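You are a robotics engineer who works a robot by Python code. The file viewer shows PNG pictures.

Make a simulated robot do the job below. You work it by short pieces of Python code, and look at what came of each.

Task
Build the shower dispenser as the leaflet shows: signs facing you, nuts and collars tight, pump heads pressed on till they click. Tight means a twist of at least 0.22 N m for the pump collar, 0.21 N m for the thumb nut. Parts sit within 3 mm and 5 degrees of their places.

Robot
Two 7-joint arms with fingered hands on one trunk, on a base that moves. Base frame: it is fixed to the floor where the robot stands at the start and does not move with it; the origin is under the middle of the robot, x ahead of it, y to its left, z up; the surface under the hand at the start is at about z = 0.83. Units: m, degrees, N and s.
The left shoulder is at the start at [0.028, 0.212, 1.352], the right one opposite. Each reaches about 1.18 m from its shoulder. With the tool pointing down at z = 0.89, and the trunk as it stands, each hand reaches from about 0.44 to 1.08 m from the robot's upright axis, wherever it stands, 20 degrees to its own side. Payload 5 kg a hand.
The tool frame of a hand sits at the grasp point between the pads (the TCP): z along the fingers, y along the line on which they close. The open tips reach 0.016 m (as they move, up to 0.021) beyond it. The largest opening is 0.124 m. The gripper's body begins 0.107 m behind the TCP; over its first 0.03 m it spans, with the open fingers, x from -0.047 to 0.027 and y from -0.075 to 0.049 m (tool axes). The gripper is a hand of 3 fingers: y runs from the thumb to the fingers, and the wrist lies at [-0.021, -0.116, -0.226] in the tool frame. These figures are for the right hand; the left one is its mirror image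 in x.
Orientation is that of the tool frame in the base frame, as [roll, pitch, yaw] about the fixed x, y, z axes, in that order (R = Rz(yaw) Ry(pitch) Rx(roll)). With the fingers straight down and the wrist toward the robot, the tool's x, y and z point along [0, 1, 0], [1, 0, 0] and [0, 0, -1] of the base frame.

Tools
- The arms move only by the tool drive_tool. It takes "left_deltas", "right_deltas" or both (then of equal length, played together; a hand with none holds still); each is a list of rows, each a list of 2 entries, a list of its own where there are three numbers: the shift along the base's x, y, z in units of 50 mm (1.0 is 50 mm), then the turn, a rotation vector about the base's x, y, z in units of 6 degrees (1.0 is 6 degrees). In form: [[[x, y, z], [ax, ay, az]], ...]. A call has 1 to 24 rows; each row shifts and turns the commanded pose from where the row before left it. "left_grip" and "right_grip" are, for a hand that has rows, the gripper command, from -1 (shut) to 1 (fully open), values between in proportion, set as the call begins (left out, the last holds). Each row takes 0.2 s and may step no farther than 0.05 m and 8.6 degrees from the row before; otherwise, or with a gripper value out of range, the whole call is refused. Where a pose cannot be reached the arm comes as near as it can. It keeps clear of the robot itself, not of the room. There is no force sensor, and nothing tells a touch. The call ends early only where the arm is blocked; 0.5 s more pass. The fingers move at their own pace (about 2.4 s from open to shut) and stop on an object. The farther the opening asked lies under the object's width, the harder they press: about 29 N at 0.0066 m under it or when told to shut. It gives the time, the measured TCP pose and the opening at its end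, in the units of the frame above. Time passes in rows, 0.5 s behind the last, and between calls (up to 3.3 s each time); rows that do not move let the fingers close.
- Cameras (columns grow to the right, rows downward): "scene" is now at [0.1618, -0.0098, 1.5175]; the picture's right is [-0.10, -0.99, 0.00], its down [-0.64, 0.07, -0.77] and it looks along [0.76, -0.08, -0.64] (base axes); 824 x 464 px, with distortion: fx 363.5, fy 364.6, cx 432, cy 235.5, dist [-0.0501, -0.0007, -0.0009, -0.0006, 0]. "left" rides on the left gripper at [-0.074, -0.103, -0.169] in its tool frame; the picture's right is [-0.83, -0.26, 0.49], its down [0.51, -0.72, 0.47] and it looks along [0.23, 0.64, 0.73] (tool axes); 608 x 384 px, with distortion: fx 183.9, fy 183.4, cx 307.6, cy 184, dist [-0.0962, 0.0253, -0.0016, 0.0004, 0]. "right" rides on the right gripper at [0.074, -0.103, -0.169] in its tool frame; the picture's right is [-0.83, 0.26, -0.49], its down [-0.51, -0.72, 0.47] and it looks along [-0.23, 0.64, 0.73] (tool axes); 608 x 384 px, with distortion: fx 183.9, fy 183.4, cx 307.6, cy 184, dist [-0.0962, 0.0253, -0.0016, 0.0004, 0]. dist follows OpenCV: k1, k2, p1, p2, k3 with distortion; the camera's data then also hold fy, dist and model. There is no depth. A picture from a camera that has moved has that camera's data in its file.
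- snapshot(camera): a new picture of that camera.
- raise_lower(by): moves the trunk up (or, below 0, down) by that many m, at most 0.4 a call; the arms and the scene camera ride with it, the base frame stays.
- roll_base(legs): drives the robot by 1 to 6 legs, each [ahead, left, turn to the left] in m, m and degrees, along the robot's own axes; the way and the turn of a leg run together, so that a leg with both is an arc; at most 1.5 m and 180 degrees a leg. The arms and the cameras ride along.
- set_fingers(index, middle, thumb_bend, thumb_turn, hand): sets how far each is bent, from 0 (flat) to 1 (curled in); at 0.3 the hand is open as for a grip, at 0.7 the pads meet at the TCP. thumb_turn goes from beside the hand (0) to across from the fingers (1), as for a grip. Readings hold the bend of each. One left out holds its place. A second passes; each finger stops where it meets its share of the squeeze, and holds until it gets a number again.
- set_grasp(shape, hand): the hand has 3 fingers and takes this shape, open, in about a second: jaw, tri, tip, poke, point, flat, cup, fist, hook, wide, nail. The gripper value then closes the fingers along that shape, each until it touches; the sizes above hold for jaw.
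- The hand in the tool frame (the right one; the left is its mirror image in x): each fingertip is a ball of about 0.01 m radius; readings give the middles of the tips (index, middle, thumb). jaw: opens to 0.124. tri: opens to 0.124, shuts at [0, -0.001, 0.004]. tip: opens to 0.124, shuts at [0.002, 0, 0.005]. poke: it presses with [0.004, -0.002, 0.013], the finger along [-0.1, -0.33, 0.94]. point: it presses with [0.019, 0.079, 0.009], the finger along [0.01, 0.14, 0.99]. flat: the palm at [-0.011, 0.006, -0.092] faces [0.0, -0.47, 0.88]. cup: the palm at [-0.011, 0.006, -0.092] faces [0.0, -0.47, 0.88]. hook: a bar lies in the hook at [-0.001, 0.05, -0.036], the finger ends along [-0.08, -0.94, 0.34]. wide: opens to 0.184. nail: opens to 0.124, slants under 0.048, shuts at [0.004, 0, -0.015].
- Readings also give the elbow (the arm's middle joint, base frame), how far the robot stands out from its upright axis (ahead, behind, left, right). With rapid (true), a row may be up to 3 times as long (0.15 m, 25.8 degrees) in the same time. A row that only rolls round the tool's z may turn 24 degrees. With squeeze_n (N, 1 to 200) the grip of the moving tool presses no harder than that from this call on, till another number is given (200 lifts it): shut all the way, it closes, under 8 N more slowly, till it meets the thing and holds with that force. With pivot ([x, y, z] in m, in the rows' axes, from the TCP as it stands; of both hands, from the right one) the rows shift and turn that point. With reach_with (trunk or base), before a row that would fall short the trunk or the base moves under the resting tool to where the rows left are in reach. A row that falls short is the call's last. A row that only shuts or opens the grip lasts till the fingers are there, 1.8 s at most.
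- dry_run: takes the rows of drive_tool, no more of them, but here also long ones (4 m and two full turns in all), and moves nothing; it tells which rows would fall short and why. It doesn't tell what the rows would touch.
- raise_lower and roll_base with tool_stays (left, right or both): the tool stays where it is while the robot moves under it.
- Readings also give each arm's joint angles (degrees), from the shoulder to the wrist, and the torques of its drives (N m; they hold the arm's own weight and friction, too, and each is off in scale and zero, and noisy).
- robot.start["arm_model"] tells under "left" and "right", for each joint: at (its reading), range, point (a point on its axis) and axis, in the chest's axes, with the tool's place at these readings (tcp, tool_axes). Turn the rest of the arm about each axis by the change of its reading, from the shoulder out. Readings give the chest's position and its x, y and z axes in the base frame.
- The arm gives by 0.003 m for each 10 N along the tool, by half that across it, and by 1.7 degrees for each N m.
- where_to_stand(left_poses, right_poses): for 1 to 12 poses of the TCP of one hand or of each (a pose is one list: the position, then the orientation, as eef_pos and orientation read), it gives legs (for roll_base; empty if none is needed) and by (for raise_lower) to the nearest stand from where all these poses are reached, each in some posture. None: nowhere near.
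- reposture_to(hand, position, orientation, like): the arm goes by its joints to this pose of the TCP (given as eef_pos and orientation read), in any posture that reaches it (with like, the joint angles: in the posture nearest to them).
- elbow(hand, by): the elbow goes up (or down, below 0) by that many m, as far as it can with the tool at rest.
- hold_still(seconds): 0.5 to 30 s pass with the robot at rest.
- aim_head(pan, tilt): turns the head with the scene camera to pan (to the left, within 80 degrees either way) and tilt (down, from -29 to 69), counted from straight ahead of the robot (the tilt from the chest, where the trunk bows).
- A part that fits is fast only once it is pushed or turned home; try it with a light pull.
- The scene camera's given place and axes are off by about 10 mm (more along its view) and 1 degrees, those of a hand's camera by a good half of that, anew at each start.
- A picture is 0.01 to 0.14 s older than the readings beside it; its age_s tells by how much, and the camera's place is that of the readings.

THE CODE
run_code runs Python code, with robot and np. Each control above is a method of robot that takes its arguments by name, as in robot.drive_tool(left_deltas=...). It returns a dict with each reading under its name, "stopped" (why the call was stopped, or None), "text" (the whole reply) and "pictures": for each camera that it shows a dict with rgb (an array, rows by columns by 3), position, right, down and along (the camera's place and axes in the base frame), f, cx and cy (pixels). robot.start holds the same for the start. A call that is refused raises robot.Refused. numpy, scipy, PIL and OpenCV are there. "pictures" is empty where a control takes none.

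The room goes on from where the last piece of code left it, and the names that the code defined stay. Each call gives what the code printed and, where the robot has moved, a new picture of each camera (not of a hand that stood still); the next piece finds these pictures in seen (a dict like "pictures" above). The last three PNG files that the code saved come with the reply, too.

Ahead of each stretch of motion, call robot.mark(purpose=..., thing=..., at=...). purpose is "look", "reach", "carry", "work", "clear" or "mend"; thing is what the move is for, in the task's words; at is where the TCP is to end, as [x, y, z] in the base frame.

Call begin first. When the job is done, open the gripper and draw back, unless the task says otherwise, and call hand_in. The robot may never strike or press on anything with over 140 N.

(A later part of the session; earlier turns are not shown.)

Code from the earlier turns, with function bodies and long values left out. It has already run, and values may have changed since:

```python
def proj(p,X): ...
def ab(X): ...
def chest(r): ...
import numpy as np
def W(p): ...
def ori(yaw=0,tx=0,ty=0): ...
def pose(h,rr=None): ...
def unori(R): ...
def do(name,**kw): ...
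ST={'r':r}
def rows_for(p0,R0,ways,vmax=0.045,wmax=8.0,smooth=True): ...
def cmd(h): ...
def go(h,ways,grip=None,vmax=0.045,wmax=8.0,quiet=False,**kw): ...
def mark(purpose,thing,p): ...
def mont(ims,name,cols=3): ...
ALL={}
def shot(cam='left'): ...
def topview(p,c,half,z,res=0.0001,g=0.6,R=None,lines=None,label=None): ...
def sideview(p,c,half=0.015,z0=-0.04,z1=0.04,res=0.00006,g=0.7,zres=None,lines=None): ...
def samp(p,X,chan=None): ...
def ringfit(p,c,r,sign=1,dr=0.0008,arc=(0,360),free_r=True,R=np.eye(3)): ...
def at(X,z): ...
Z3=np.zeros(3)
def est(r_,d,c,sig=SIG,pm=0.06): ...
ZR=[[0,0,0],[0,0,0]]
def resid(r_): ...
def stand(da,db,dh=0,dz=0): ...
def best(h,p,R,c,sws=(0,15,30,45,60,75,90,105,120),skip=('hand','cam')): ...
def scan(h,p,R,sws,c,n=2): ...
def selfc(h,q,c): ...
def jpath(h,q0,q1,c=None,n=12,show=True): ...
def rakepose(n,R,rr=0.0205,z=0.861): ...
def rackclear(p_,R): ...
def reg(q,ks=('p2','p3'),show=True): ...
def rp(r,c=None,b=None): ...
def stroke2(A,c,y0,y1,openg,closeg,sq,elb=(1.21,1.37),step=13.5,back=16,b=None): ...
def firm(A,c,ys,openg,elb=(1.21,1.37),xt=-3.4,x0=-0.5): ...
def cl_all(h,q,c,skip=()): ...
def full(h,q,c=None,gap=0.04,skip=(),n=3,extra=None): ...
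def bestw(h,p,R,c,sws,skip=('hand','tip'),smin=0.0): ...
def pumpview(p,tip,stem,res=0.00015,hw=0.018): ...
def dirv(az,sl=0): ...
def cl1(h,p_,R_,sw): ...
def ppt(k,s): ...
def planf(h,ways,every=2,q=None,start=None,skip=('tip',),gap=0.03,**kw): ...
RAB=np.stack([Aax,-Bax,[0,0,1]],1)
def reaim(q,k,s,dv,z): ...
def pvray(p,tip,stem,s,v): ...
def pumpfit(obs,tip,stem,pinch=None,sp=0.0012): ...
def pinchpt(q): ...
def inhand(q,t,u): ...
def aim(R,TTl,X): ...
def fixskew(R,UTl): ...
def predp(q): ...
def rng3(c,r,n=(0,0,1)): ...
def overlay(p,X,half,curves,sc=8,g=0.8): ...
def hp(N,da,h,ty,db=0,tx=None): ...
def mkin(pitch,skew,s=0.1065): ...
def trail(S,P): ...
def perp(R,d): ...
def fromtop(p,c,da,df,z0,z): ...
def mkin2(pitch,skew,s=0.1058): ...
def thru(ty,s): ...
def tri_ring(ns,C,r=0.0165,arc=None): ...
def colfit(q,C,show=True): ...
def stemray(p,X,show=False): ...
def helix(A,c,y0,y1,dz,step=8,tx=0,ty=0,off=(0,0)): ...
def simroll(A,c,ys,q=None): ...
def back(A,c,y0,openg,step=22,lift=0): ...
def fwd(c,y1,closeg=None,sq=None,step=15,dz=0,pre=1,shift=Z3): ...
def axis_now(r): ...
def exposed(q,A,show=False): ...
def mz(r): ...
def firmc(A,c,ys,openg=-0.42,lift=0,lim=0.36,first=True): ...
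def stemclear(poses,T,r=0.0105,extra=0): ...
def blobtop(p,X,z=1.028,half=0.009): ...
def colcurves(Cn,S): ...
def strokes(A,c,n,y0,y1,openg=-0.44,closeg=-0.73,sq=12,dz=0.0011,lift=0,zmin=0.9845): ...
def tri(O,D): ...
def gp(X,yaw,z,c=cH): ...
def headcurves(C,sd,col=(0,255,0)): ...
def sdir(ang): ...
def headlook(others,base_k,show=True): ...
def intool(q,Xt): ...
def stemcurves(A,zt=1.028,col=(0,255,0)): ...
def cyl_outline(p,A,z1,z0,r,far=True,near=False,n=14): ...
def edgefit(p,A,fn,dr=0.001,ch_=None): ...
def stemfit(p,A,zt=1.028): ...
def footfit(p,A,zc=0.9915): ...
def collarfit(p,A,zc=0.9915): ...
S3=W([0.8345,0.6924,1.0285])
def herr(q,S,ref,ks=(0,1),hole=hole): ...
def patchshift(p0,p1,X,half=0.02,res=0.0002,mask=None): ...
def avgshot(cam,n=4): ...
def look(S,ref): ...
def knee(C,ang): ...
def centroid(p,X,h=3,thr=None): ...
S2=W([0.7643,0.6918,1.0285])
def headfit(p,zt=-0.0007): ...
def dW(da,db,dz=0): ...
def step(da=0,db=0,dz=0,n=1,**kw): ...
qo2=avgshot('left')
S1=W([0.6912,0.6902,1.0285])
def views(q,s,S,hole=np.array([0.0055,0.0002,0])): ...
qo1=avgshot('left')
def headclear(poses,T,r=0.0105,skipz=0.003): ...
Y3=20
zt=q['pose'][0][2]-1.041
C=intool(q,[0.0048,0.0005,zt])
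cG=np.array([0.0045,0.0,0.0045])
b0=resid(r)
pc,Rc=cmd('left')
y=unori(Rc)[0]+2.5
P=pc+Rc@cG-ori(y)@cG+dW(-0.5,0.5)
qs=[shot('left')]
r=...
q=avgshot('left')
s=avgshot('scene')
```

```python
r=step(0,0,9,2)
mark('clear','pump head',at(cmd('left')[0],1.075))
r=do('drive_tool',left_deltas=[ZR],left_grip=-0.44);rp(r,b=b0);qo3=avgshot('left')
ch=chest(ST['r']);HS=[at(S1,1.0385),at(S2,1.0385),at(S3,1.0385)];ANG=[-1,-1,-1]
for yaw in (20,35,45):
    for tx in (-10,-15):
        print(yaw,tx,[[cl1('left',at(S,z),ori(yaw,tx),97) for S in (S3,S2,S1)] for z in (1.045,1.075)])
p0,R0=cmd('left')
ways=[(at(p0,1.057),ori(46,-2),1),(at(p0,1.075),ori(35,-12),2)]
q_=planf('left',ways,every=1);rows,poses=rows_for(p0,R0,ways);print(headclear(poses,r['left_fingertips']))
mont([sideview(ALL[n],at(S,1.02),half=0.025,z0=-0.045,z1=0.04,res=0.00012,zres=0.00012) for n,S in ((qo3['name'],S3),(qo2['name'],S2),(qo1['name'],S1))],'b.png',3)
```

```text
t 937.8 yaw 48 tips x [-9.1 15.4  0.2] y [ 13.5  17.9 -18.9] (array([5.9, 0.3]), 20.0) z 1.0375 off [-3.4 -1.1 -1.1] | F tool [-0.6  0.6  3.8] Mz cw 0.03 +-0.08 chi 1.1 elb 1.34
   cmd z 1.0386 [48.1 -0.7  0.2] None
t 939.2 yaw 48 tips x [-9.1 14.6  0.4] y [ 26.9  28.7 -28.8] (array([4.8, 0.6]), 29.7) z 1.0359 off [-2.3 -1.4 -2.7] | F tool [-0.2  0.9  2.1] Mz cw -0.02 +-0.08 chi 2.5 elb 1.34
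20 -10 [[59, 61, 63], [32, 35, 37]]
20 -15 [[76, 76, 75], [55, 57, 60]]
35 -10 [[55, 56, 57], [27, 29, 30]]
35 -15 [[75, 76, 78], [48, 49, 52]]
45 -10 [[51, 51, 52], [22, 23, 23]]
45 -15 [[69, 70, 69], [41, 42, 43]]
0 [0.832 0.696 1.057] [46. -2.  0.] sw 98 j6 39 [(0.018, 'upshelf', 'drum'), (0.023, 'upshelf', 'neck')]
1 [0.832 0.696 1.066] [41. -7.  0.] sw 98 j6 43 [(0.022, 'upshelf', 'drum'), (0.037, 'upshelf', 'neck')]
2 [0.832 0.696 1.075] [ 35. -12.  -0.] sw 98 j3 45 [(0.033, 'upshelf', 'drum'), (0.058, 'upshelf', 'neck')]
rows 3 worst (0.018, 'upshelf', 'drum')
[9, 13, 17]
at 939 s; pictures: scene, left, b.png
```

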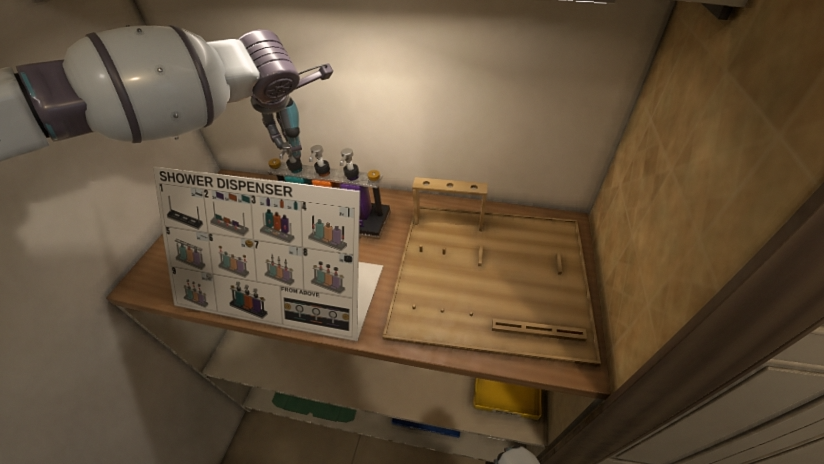

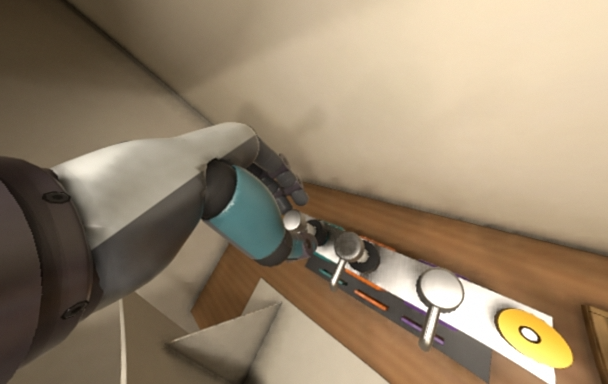

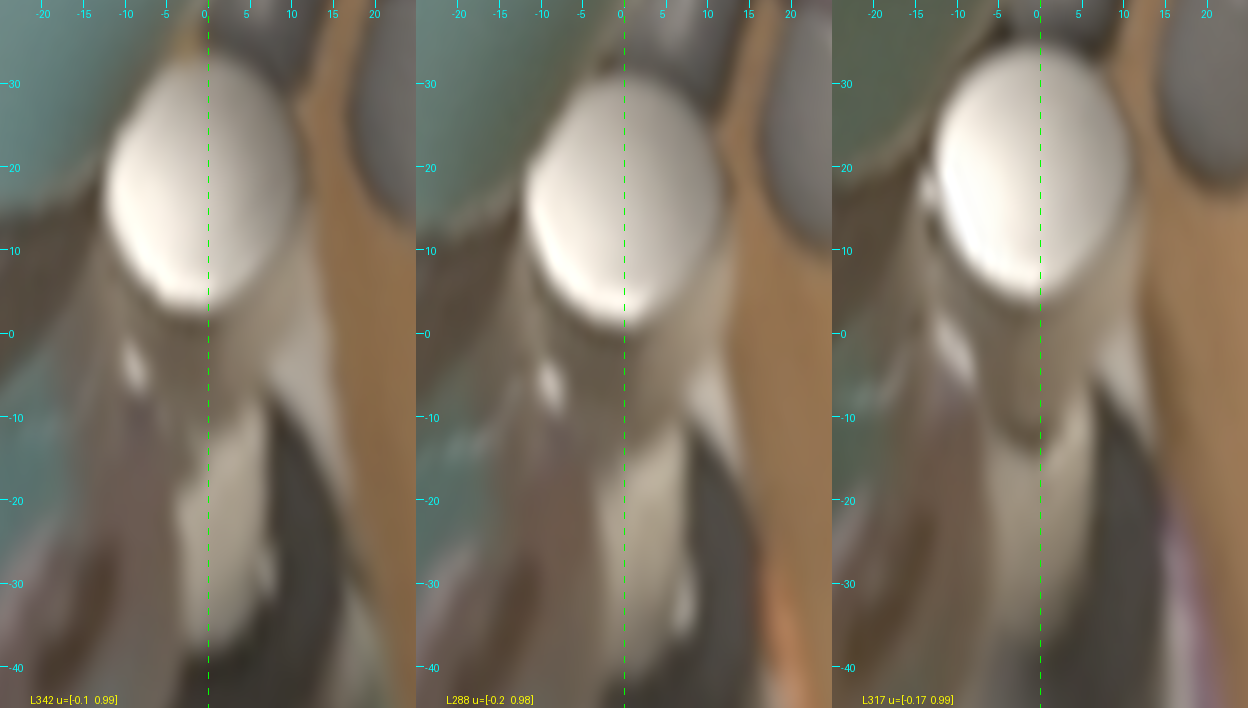

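```python
RP=ori(30,-13);tipP=np.array([-0.005,0.001,0.004])
mark('reach','pump head',at(S3,1.055))
A3=S3+dW(1.5,0.5)
ways=[(at(p0,1.057),ori(46,-2),1),(at(A3-RP@tipP,1.080),RP,3)]
q_=planf('left',ways,every=1);rows,poses=rows_for(p0,R0,ways);print(headclear(poses,r['left_fingertips']))
r=go('left',ways,quiet=True)
r=do('set_grasp',shape='poke',hand='left');rp(r);print(np.array(r['left_fingertips'])*1000,r['left_bend'])
q=avgshot('left');s=avgshot('scene');Pn,Rn=pose('left');T=Pn+np.array(r['left_fingertips'])@Rn.T;print([ab(t).round(4) for t in T])
c3,r_,sc=ringfit(q,at(S3,1.038),0.0117,sign=-1,dr=0.001,free_r=False);print(ab(c3).round(4),sc,ab(q['pose'][0]).round(4),ab(Pn).round(4))
mont([overlay(q,c3,45,headcurves(c3,sdir(-1))+[(rng3(intool(q,r['left_fingertips'][0]),0.01,n=intool(q,r['left_fingertips'][0])-q['position'])[:0+40] if False else rng3(intool(q,r['left_fingertips'][0]),0.001),(255,0,255))],sc=7),overlay(s,at(S3,1.04),30,headcurves(at(S3,1.038),sdir(-1)),sc=10)],'a.png',2)
```

```text
0 [0.832 0.696 1.057] [46. -2.  0.] sw 98 j6 39 [(0.018, 'upshelf', 'drum'), (0.023, 'upshelf', 'neck')]
1 [0.835 0.694 1.065] [41. -6.  0.] sw 98 j6 43 [(0.02, 'upshelf', 'drum'), (0.035, 'upshelf', 'neck')]
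2 [0.837 0.691 1.072] [35. -9.  0.] sw 98 j3 45 [(0.028, 'upshelf', 'drum'), (0.053, 'upshelf', 'neck')]
3 [0.839 0.689 1.08 ] [ 30. -13.  -0.] sw 98 j4 44 [(0.039, 'upshelf', 'drum'), (0.073, 'upshelf', 'neck')]
rows 4 worst (0.018, 'upshelf', 'drum')
[9, 12, 16, 20]
t 942.7 yaw 31 tips x [ -4.   13.3 -15.7] y [ 5.5 -3.6 -0.9] (array([ -2.1, -11.9]), 17.5) z 1.0775 off [-2.1 -1.2 -2.5] | F tool [-0.4 -0.3  1.2] Mz cw 0.00 +-0.08 chi 0.5 elb 1.35
[[ -4.    5.5   4.7]
 [ 13.3  -3.6 -50.9]
 [-15.7  -0.9 -44.3]] [0.69, 0.9, 1.0, 0.92]
[array([0.8371, 0.6952, 1.0742]), array([0.8411, 0.6675, 1.1261]), array([0.8183, 0.686 , 1.1205])]
[0.834  0.6926 1.038 ] 0.17680163254311868 [0.8374 0.6863 1.0792] [0.8373 0.6876 1.0775]
at 943 s; pictures: scene, left, a.png
```

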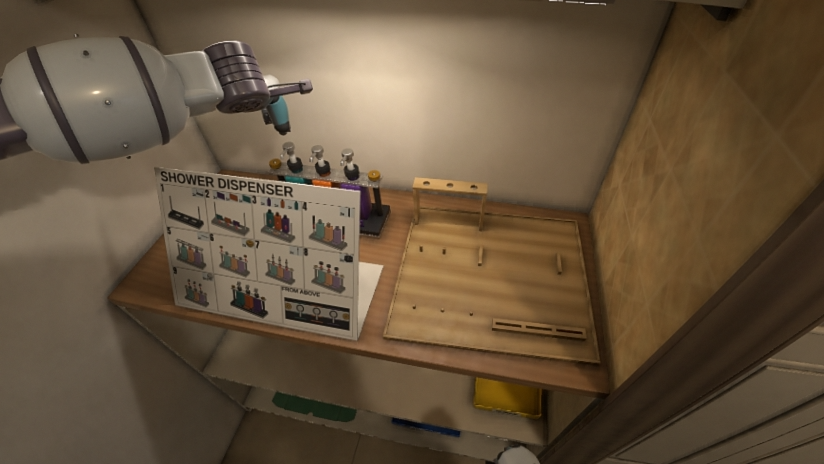

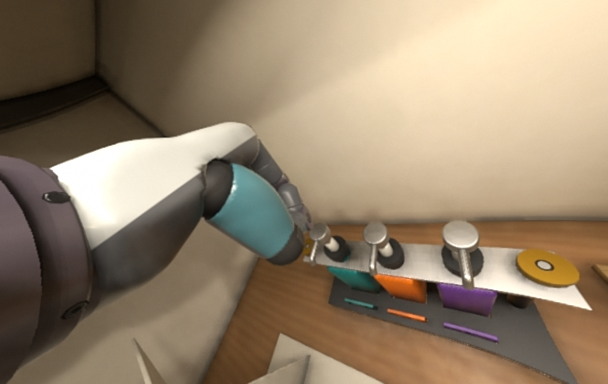

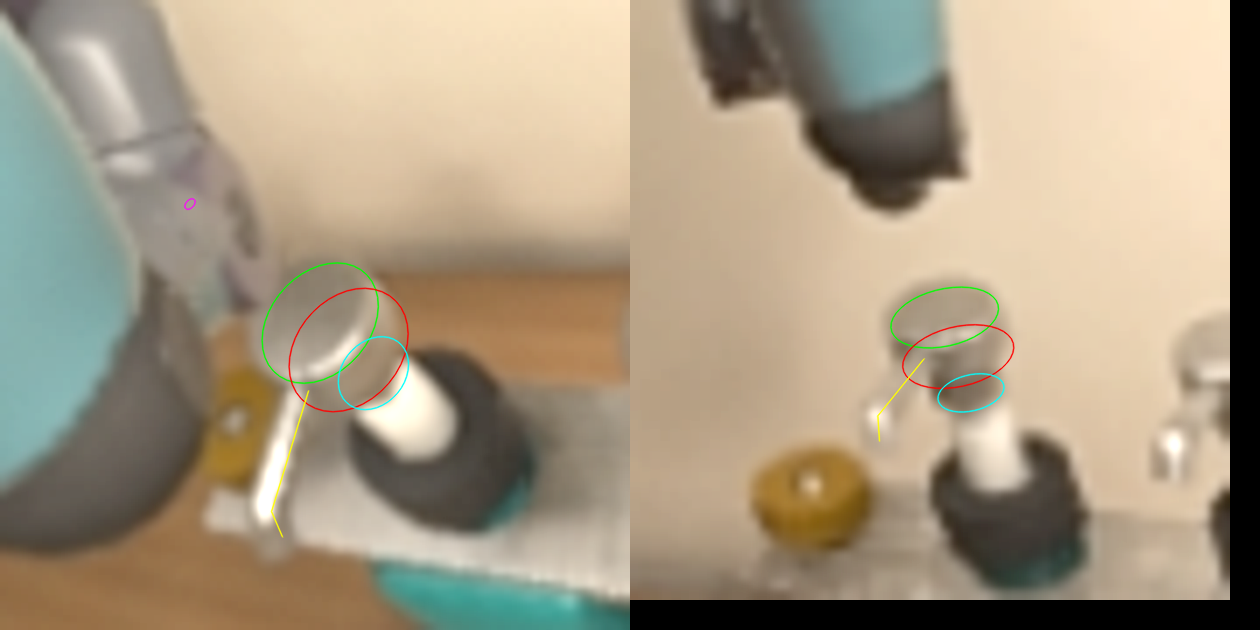

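```python
def spoutfit(p,C,a0=-1):
    "line of the spout on the plane of its axis: by mirror symmetry of the brightness profile"
    rs=np.arange(0.016,0.0331,0.001);us=np.arange(-0.006,0.00601,0.0002);cen=[]
    u=np.cross([0,0,1.],sdir(a0))
    for r_ in rs:
        P=C-[0,0,0.003]+sdir(a0)*r_+us[:,None]*u;I=samp(p,P).mean(1);g=np.abs(np.gradient(I));w=np.exp(-(us/0.005)**4)*g;cen.append((w*us).sum()/w.sum())
    return a0+np.degrees(np.arctan(np.mean(cen)/rs.mean()))
ims=[]
for S in (S3,S2,S1):
    c_,r_,sc=ringfit(q,at(S,1.038),0.0125,sign=0,dr=0.001,free_r=False);print(ab(c_).round(4),round(sc,2),round(spoutfit(q,c_),1))
    ims.append(topview(q,at(S,1.0355)+dW(0,-15),(0.022,0.034),1.0355,res=0.0001,R=RAB,lines=[[at(S,1.0355),at(S+sdir(-1)*0.04,1.0355)]]))
mont(ims,'b.png',3)
qP=q;sP=s
```

```text
[0.8359 0.6932 1.038 ] 0.31 -1.6
[0.7641 0.6921 1.038 ] 0.49 0.4
[0.6917 0.6906 1.038 ] 0.69 0.2
at 943 s; pictures: b.png
```

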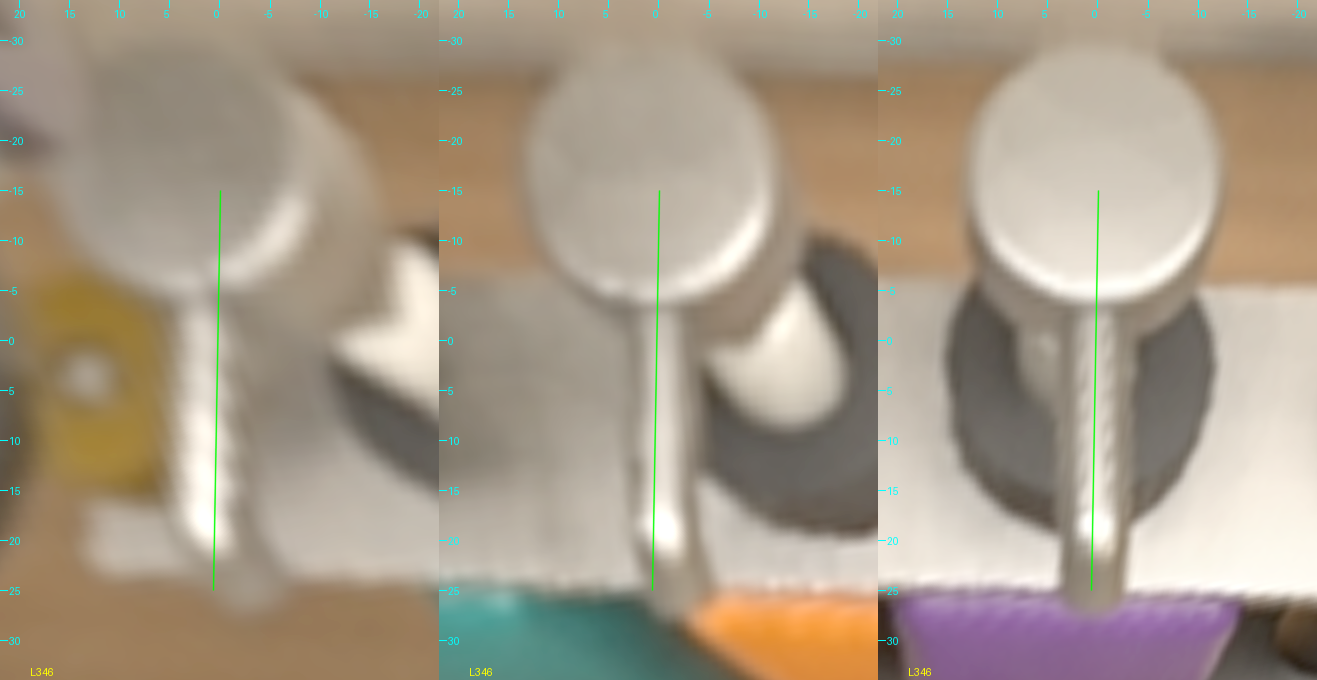

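```python
b0=resid(r);tipP=np.array([-0.004,0.0055,0.0047])
def rw(r):
    Pn,Rn=pose('left',r);t=np.array(r['left_fingertips'])[0];e=est(r,resid(r)-b0,tipP);F=np.array([float(x) for x in e.split('[')[1].split(']')[0].split()])
    T=Pn+Rn@t;print('t %.1f'%r['clock'],'cmd z %.4f'%cmd('left')[0][2],'tcp z %.4f'%Pn[2],'tip',ab(T).round(4),'in tool',(t*1000).round(1),'F ab',ab(Rn@F).round(1),np.round(unori(Rn),1),r['stopped']);return ab(Rn@F)
mark('work','pump head',at(S3,1.05))
pc,Rc=cmd('left');d=dW(-2.0,-1.3)
r=go('left',[(pc+d+dW(0,0,-20),Rc,2),(pc+d+dW(0,0,-36),Rc,3)],quiet=True);rw(r)
q=avgshot('left');s=avgshot('scene')
mont([overlay(q,at(S3,1.035),40,headcurves(at(S3,1.038),sdir(-1)),sc=8),overlay(s,at(S3,1.03),24,headcurves(at(S3,1.038),sdir(-1))+stemcurves(S3,1.0285)[2:],sc=13)],'a.png',2)
```

```text
t 944.2 cmd z 1.0440 tcp z 1.0519 tip [0.8342 0.6927 1.0484] in tool [-3.6  3.7  4.6] F ab [ -1.5  -4.5 -18.4] [ 30.8 -14.2   0.6] None
at 944 s; pictures: scene, left, a.png
```

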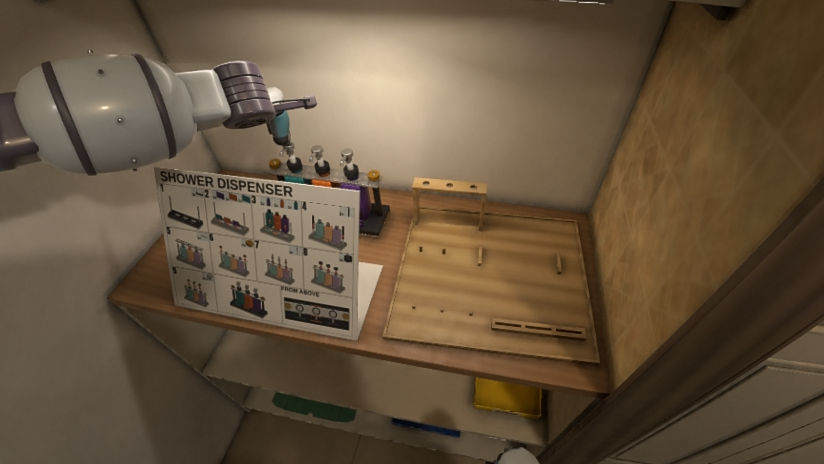

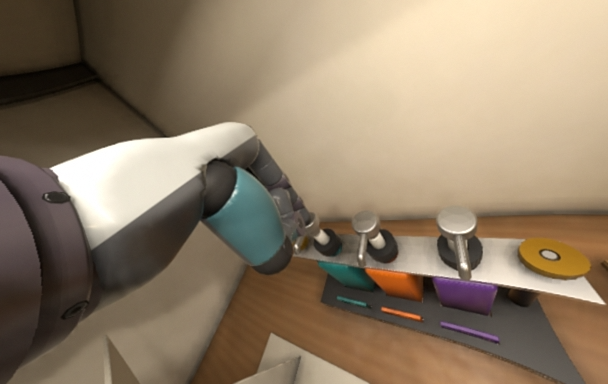

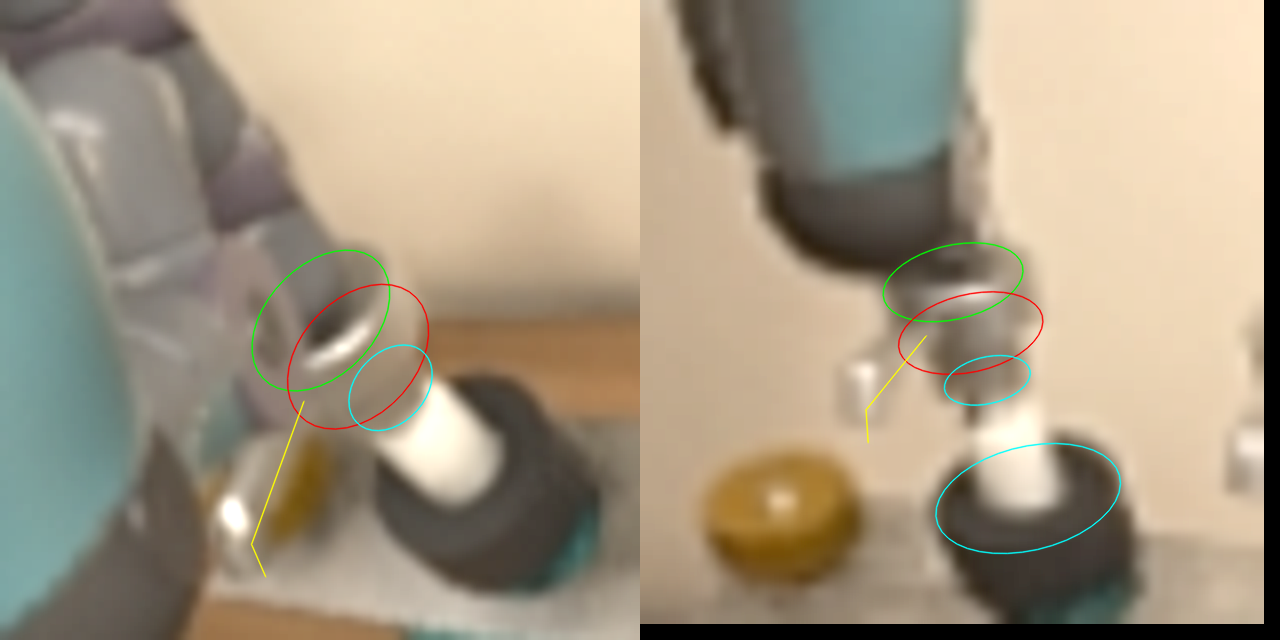

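```python
ims=[sideview(p,at(S3,1.02),half=0.05,z0=-0.045,z1=0.04,res=0.00016,zres=0.00016) for p in (qP,q,sP,s)]
mont(ims,'b.png',2)
```

```text
at 944 s; pictures: b.png
```

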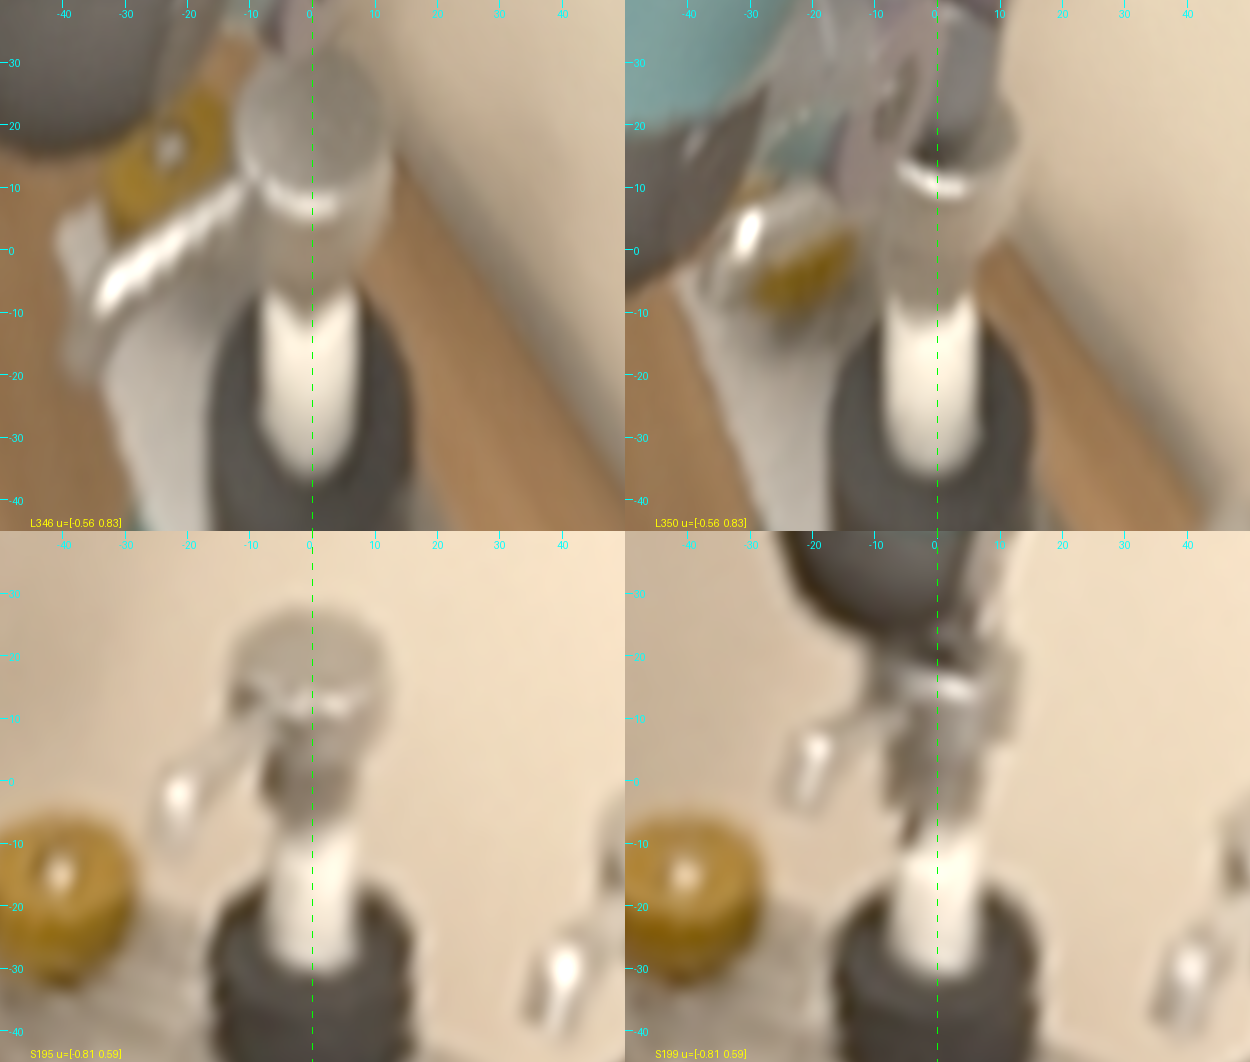

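```python
mark('clear','pump head',at(S3,1.06))
pc,Rc=cmd('left');r=go('left',[(pc+dW(0,-1,20),Rc,3)],quiet=True);rw(r)
q2=avgshot('left');s2=avgshot('scene')
ims=[sideview(p,at(S3,1.02),half=0.05,z0=-0.045,z1=0.04,res=0.00016,zres=0.00016) for p in (qP,q2,sP,s2)]
mont(ims,'c.png',2)
```

```text
t 945.4 cmd z 1.0640 tcp z 1.0630 tip [0.8336 0.6853 1.06  ] in tool [-4.2  0.3  3.2] F ab [ 0.3 -0.4  0.3] [ 30.8 -13.5   0.3] None
at 945 s; pictures: scene, left, c.png
```

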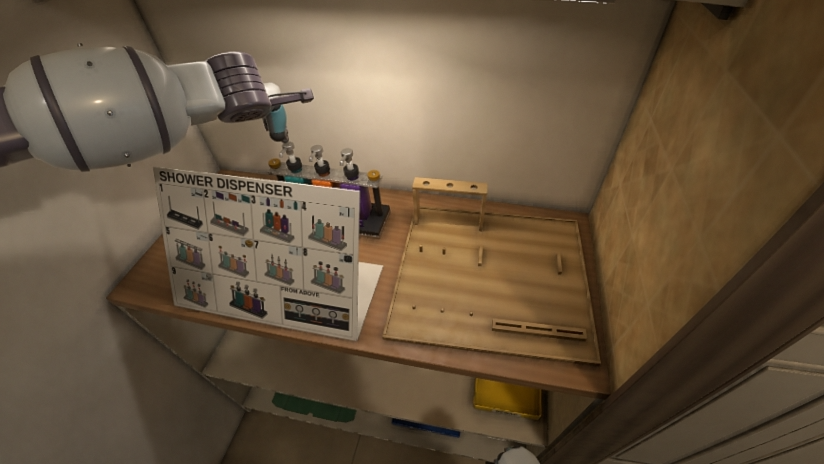

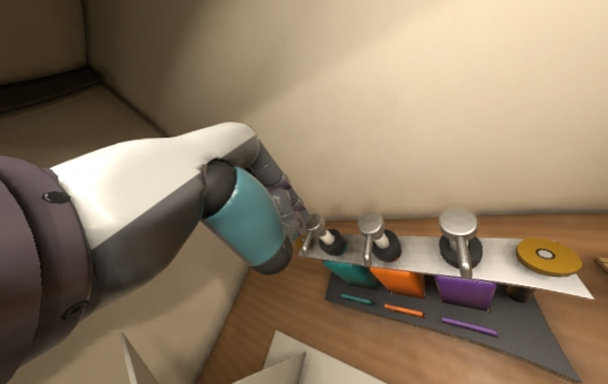

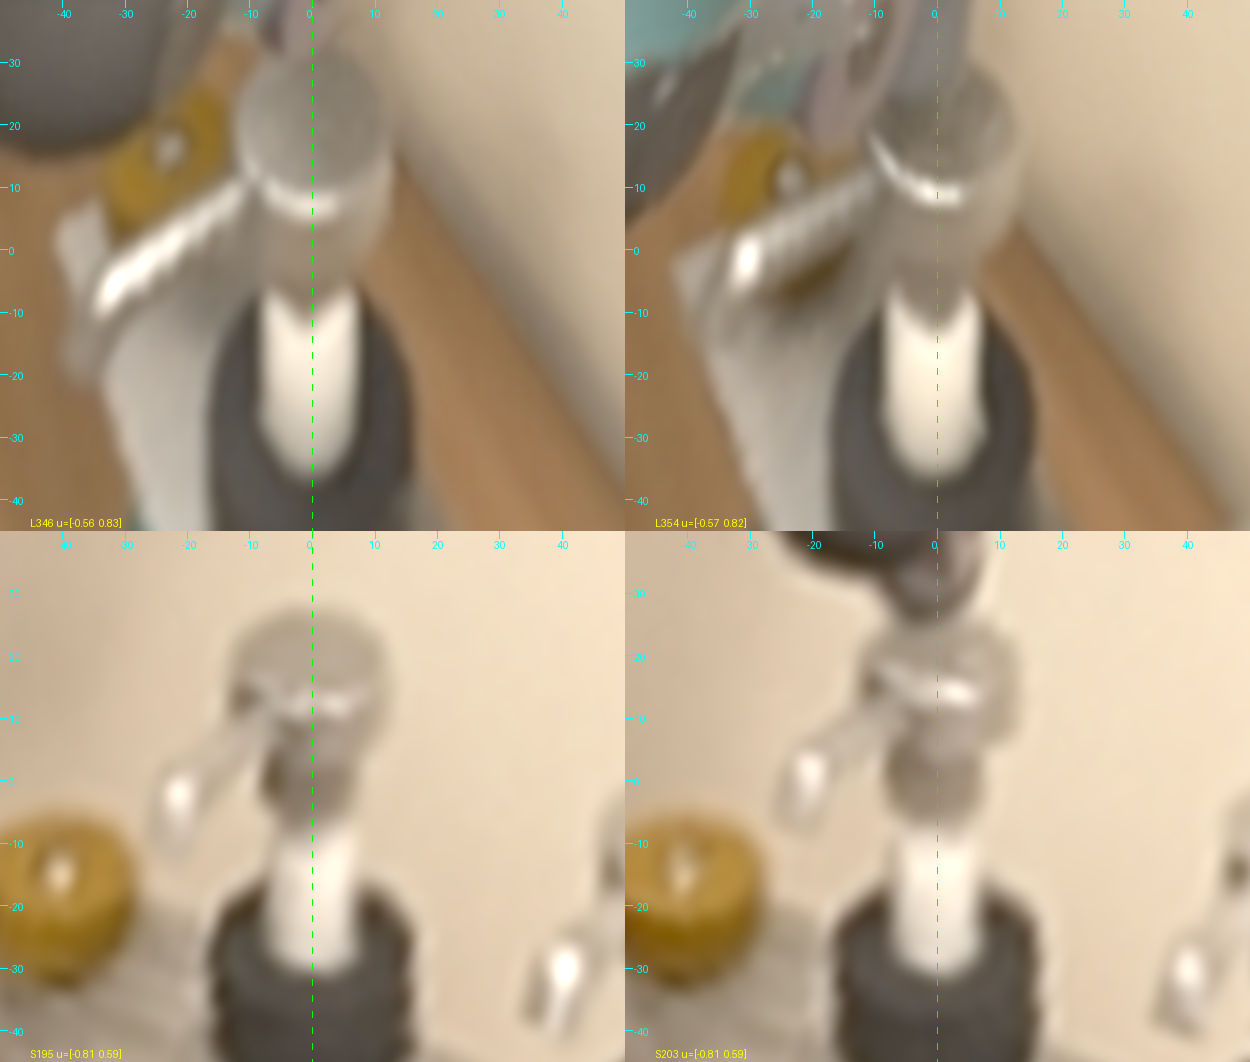

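```python
print(r['left_bend']);ch=chest(ST['r'])
p0,R0=cmd('left');RJ=ori(35,-9)
Pup=at(S3+dW(0,-3),1.080)
q_=planf('left',[(Pup,RJ,2)],every=1,gap=0.12)
T=np.array([[-0.009,0.071,0.009],[0.016,0.072,0.009],[0,-0.072,0.008]]);print(headclear([(Pup,RJ)],T),headclear([(Pup,RJ)],T*[1,0.5,1]),headclear([(Pup,RJ)],T*[1,0.15,1]),[ab(Pup+RJ@t).round(3) for t in T])
```

```text
[0.71, 0.93, 1.0, 1.0]
0 [0.836 0.688 1.072] [ 33. -11.   0.] sw 98 j4 45 [(0.038, 'upshelf', 'drum'), (0.066, 'upshelf', 'neck')]
1 [0.834 0.689 1.08 ] [35. -9. -0.] sw 97 j3 45 [(0.02, 'upshelf', 'drum'), (0.051, 'upshelf', 'neck')]
rows 2 worst (0.02, 'upshelf', 'drum')
[30] [21] [18] [array([0.868, 0.753, 1.082]), array([0.889, 0.74 , 1.082]), array([0.794, 0.632, 1.061])]
at 945 s; pictures: none, as the robot has not moved
```

```python
mark('mend','pump head',at(S3,1.06))
r=go('left',[(Pup,RJ,2)],quiet=True)
r=do('set_grasp',shape='jaw',hand='left');print(r['left_finger_gap'],r['stopped'])
from scipy.spatial.transform import Rotation as Rot
RT=ori(35)@Rot.from_euler('x',-3,degrees=True).as_matrix();print(unori(RT),(RT@np.array([0,-0.02,0]))[2])
cT3=np.array([0.004,0.0025,0.012]);A3=at(S3+dW(2.0,1.2),1.038)
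r=do('drive_tool',left_deltas=[ZR],left_grip=-1,squeeze_n=200);print(r['left_finger_gap'])
r=go('left',[(at(A3-RT@cT3,1.060),RT,3)],quiet=True);rp(r);T=np.array(r['left_fingertips']);print(T*1000,r['left_finger_gap'])
q=avgshot('left');s=avgshot('scene');print([ab(intool(q,t)).round(4) for t in T],[ab(pose('left')[0]+pose('left')[1]@t).round(4) for t in T])
mont([overlay(q,at(S3,1.04),36,headcurves(at(S3,1.038),sdir(-1))+stemcurves(S3,1.0285)[2:],sc=9),overlay(s,at(S3,1.035),24,headcurves(at(S3,1.038),sdir(-1))+stemcurves(S3,1.0285)[2:],sc=13)],'a.png',2)
```

```text
0.1165 None
[35. -3.  0.] -0.0010467191248588767
0.0001
t 953.2 yaw 36 tips x [-6.5 15.   0.5] y [ 4.4  2.1 -5.8] (array([4.4, 4.4]), 10.9) z 1.0575 off [ 0.7 -2.  -2.5] | F tool [-0.2 -0.   0. ] Mz cw -0.12 +-0.08 chi 1.5 elb 1.35
[[-6.5  4.4  4.9]
 [15.   2.1  2.9]
 [ 0.5 -5.8  1.7]] 0.0001
[array([0.8293, 0.6994, 1.054 ]), array([0.8453, 0.6848, 1.0558]), array([0.8289, 0.6869, 1.0566])] [array([0.8297, 0.6989, 1.0529]), array([0.8456, 0.6843, 1.0547]), array([0.8292, 0.6864, 1.0554])]
at 953 s; pictures: scene, left, a.png
```

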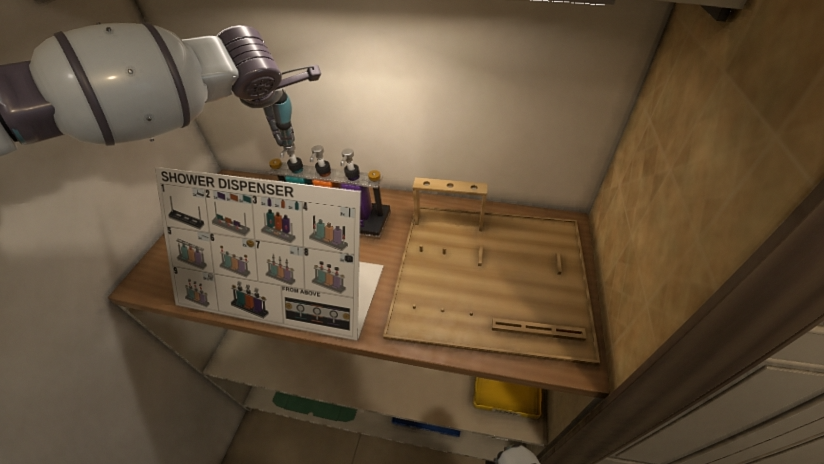

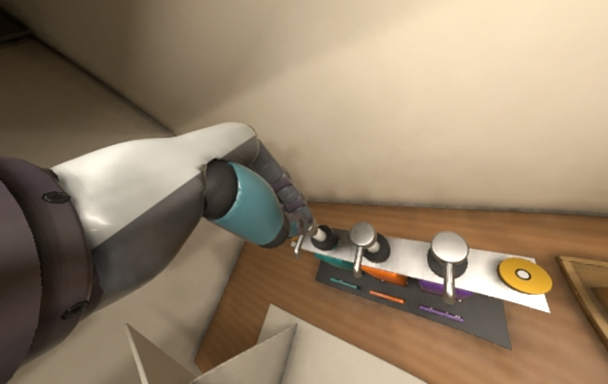

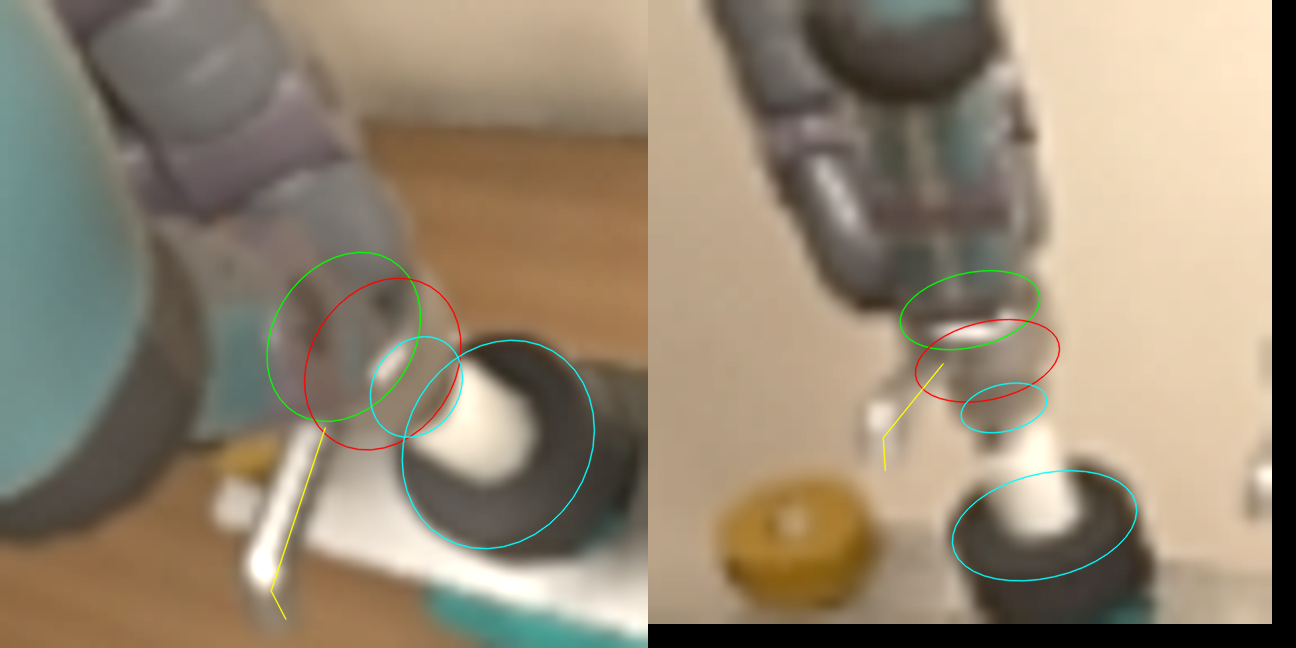

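```python
b0=resid(r);tipP=np.array([0.004,0.0025,0.012])
def rw(r):
    Pn,Rn=pose('left',r);T=np.array(r['left_fingertips']);e=est(r,resid(r)-b0,tipP);F=np.array([float(x) for x in e.split('[')[1].split(']')[0].split()])
    print('t %.1f'%r['clock'],'cmd z %.4f'%cmd('left')[0][2],'tcp',ab(Pn).round(4),'tips',(T*1000).round(1).tolist(),'F ab',ab(Rn@F).round(1),np.round(unori(Rn),1),r['stopped']);return ab(Rn@F)
def sv(S,name):
    global q,s
    q=avgshot('left');s=avgshot('scene');print('cam tcp',ab(q['pose'][0]).round(4))
    mont([sideview(p,at(S,1.02),half=0.05,z0=-0.045,z1=0.04,res=0.00016,zres=0.00016) for p in (qP,q,sP,s)],name,2)
pc,Rc=cmd('left');d=dW(-2.2,0.9)
mark('work','pump head',at(S3,1.05))
r=go('left',[(pc+d,Rc,1),(pc+d+dW(0,0,-2),Rc,2),(at(pc+d,1.046),Rc,3)],grip=-0.88,quiet=True);rw(r);sv(S3,'b.png')
```

```text
t 954.8 cmd z 1.0460 tcp [0.8276 0.6924 1.0532] tips [[-8.9, 12.9, 4.2], [15.6, 12.3, 2.9], [-0.1, -13.4, 4.7]] F ab [ -2.1   0.8 -18.8] [35.9 -4.2 -0. ] None
cam tcp [0.8288 0.6923 1.0542]
at 955 s; pictures: scene, left, b.png
```

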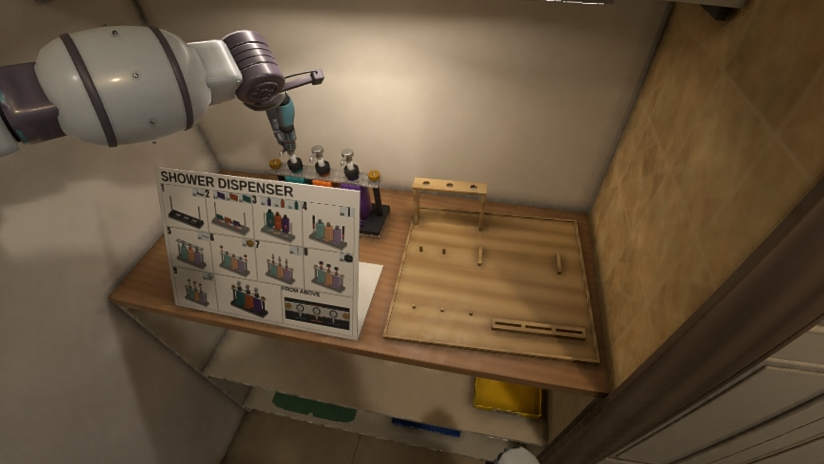

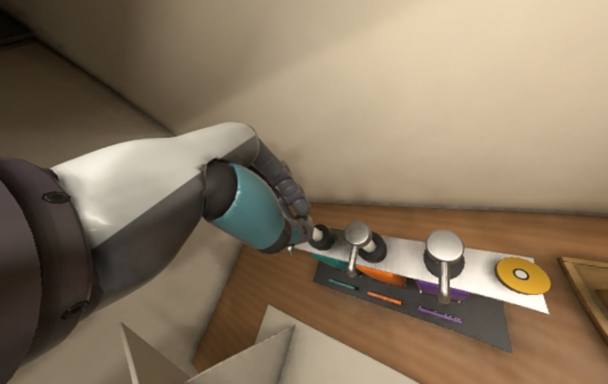

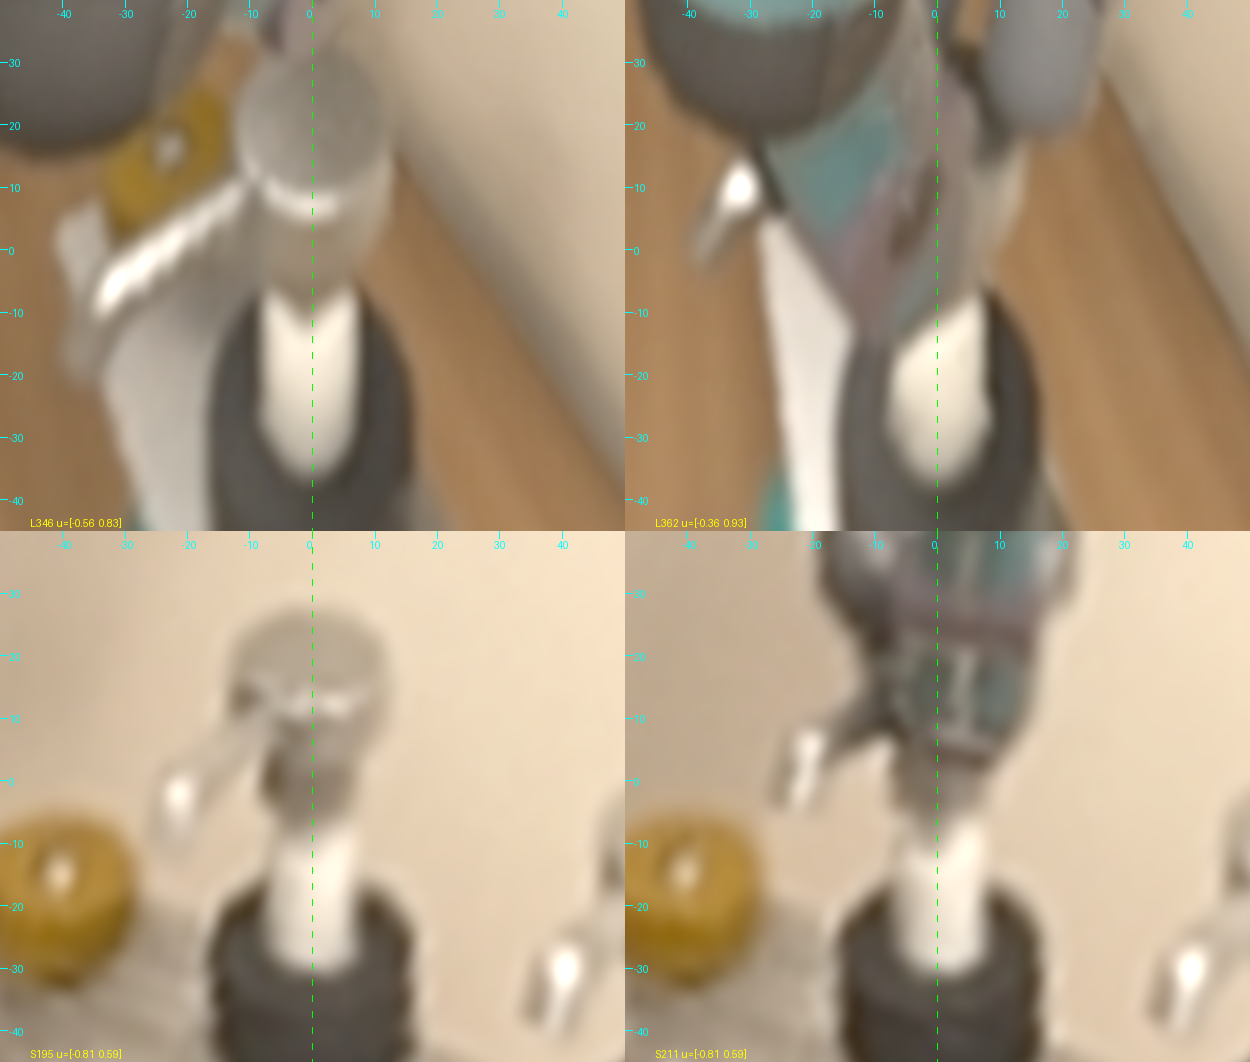

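```python
def ball(p,X,r=0.01):
    d=X-p['position'];return rng3(X,r,n=d/np.linalg.norm(d))
def headT(A,pitch=0,roll=0,ang=-1,top=1.038,piv=1.025):
    "head model tipped about a point on the stem; pitch>0: spout up"
    f=sdir(ang);u=np.cross([0,0,1.],f);R_=Rot.from_rotvec(np.radians(-pitch)*u+np.radians(roll)*f).as_matrix();O=at(A,piv)
    return [((np.array(c)-O)@R_.T+O,col) for c,col in headcurves(at(A,top),f)]
T=np.array(r['left_fingertips']);Pn,Rn=pose('left')
mont([overlay(q,at(S3,1.04),30,headT(S3,12)+[(ball(q,intool(q,t)),(255,0,255)) for t in T],sc=11),overlay(q,at(S3,1.04),30,[],sc=11),
      overlay(s,at(S3,1.035),20,headT(S3,12)+[(ball(s,Pn+Rn@t),(255,0,255)) for t in T],sc=16),overlay(s,at(S3,1.035),20,[],sc=16)],'a.png',2)
```

```text
at 955 s; pictures: a.png
```

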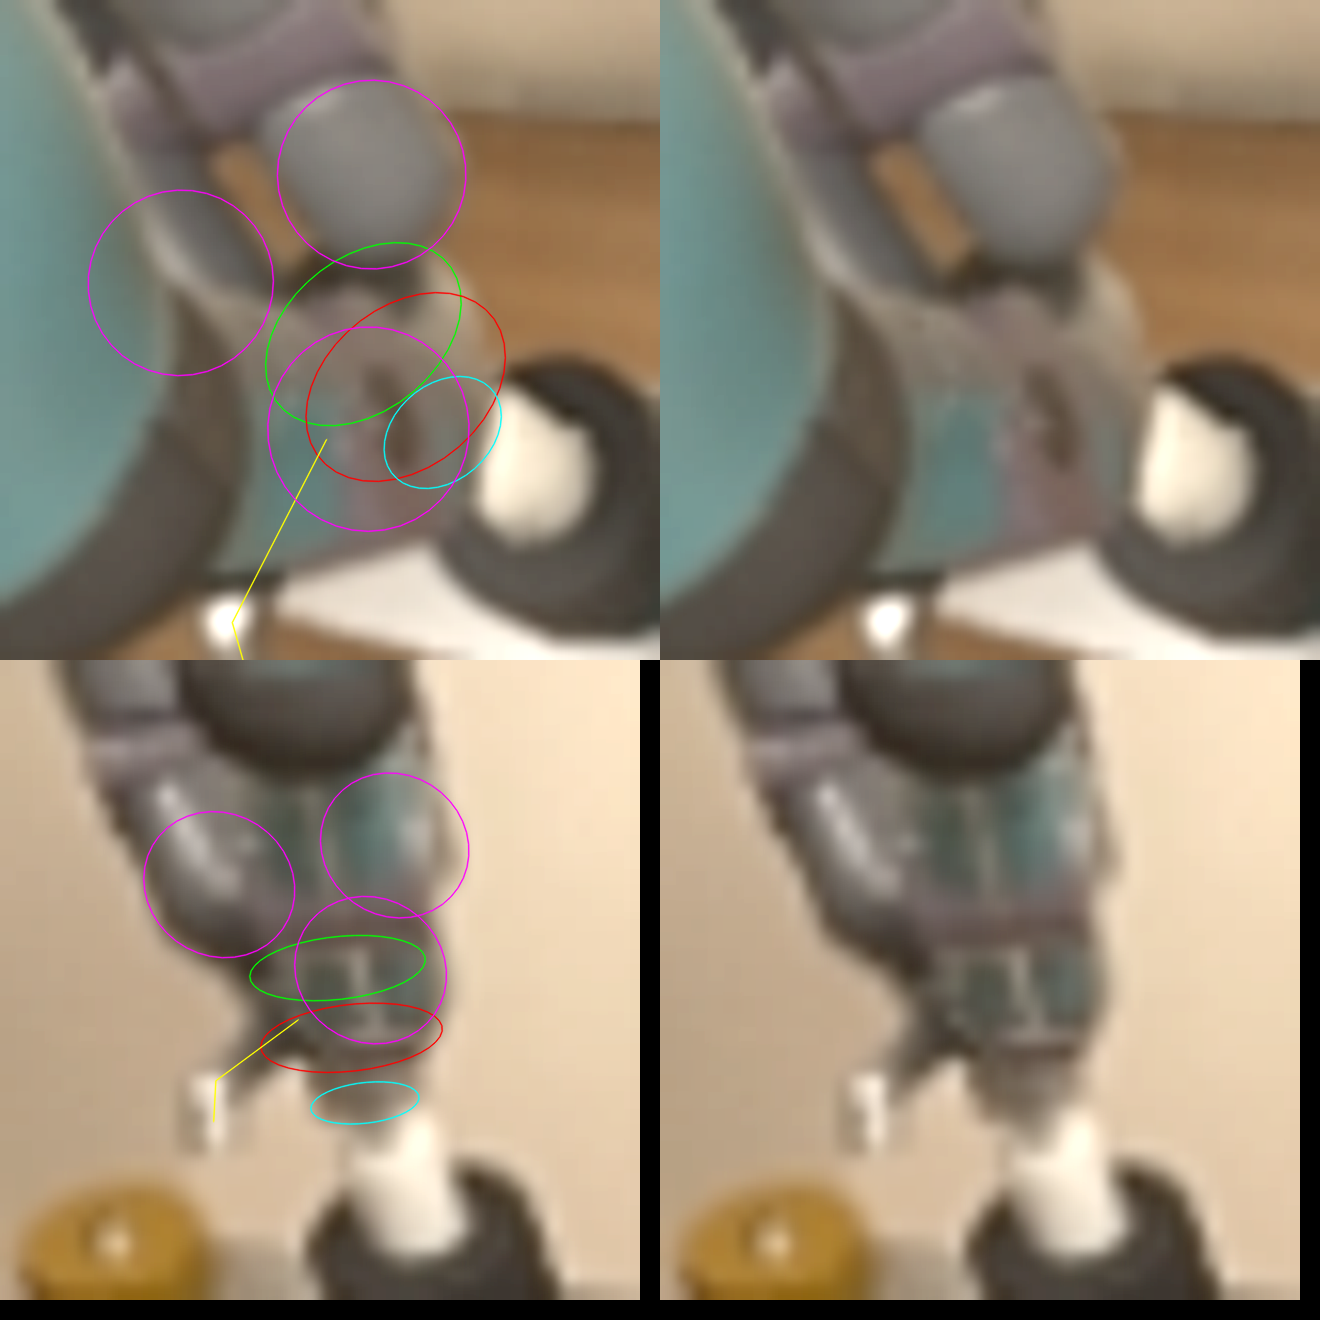

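```python
def lean(dtx=0,dty=0,d=Z3,piv=0.026,n=2):
    "turn about a point under the fingertips; dtx<0: fingers point more to the wall"
    pc,Rc=cmd('left');y,tx,ty=unori(Rc);Rn_=ori(y,tx+dtx,ty+dty);c=np.array([0.004,0.0025,piv])
    r=go('left',[(pc+Rc@c-Rn_@c+np.array(d),Rn_,n)],quiet=True);rw(r);return r
print(unori(cmd('left')[1]))
r=lean(-9,0);sv(S3,'c.png')
T=np.array(r['left_fingertips']);Pn,Rn=pose('left')
mont([overlay(q,at(S3,1.04),30,headT(S3,0),sc=11),overlay(q,at(S3,1.04),30,[],sc=11),overlay(s,at(S3,1.035),20,headT(S3,0),sc=16),overlay(s,at(S3,1.035),20,[],sc=16)],'a.png',2)
```

```text
[35. -3. -0.]
t 955.9 cmd z 1.0451 tcp [0.8245 0.6882 1.0527] tips [[-8.2, 13.8, 5.0], [15.5, 16.6, 5.7], [0.6, -14.9, 4.0]] F ab [ -1.3   3.2 -18.9] [ 35.7 -13.1   0.1] None
cam tcp [0.8252 0.6884 1.0543]
at 956 s; pictures: scene, left, c.png, a.png
```

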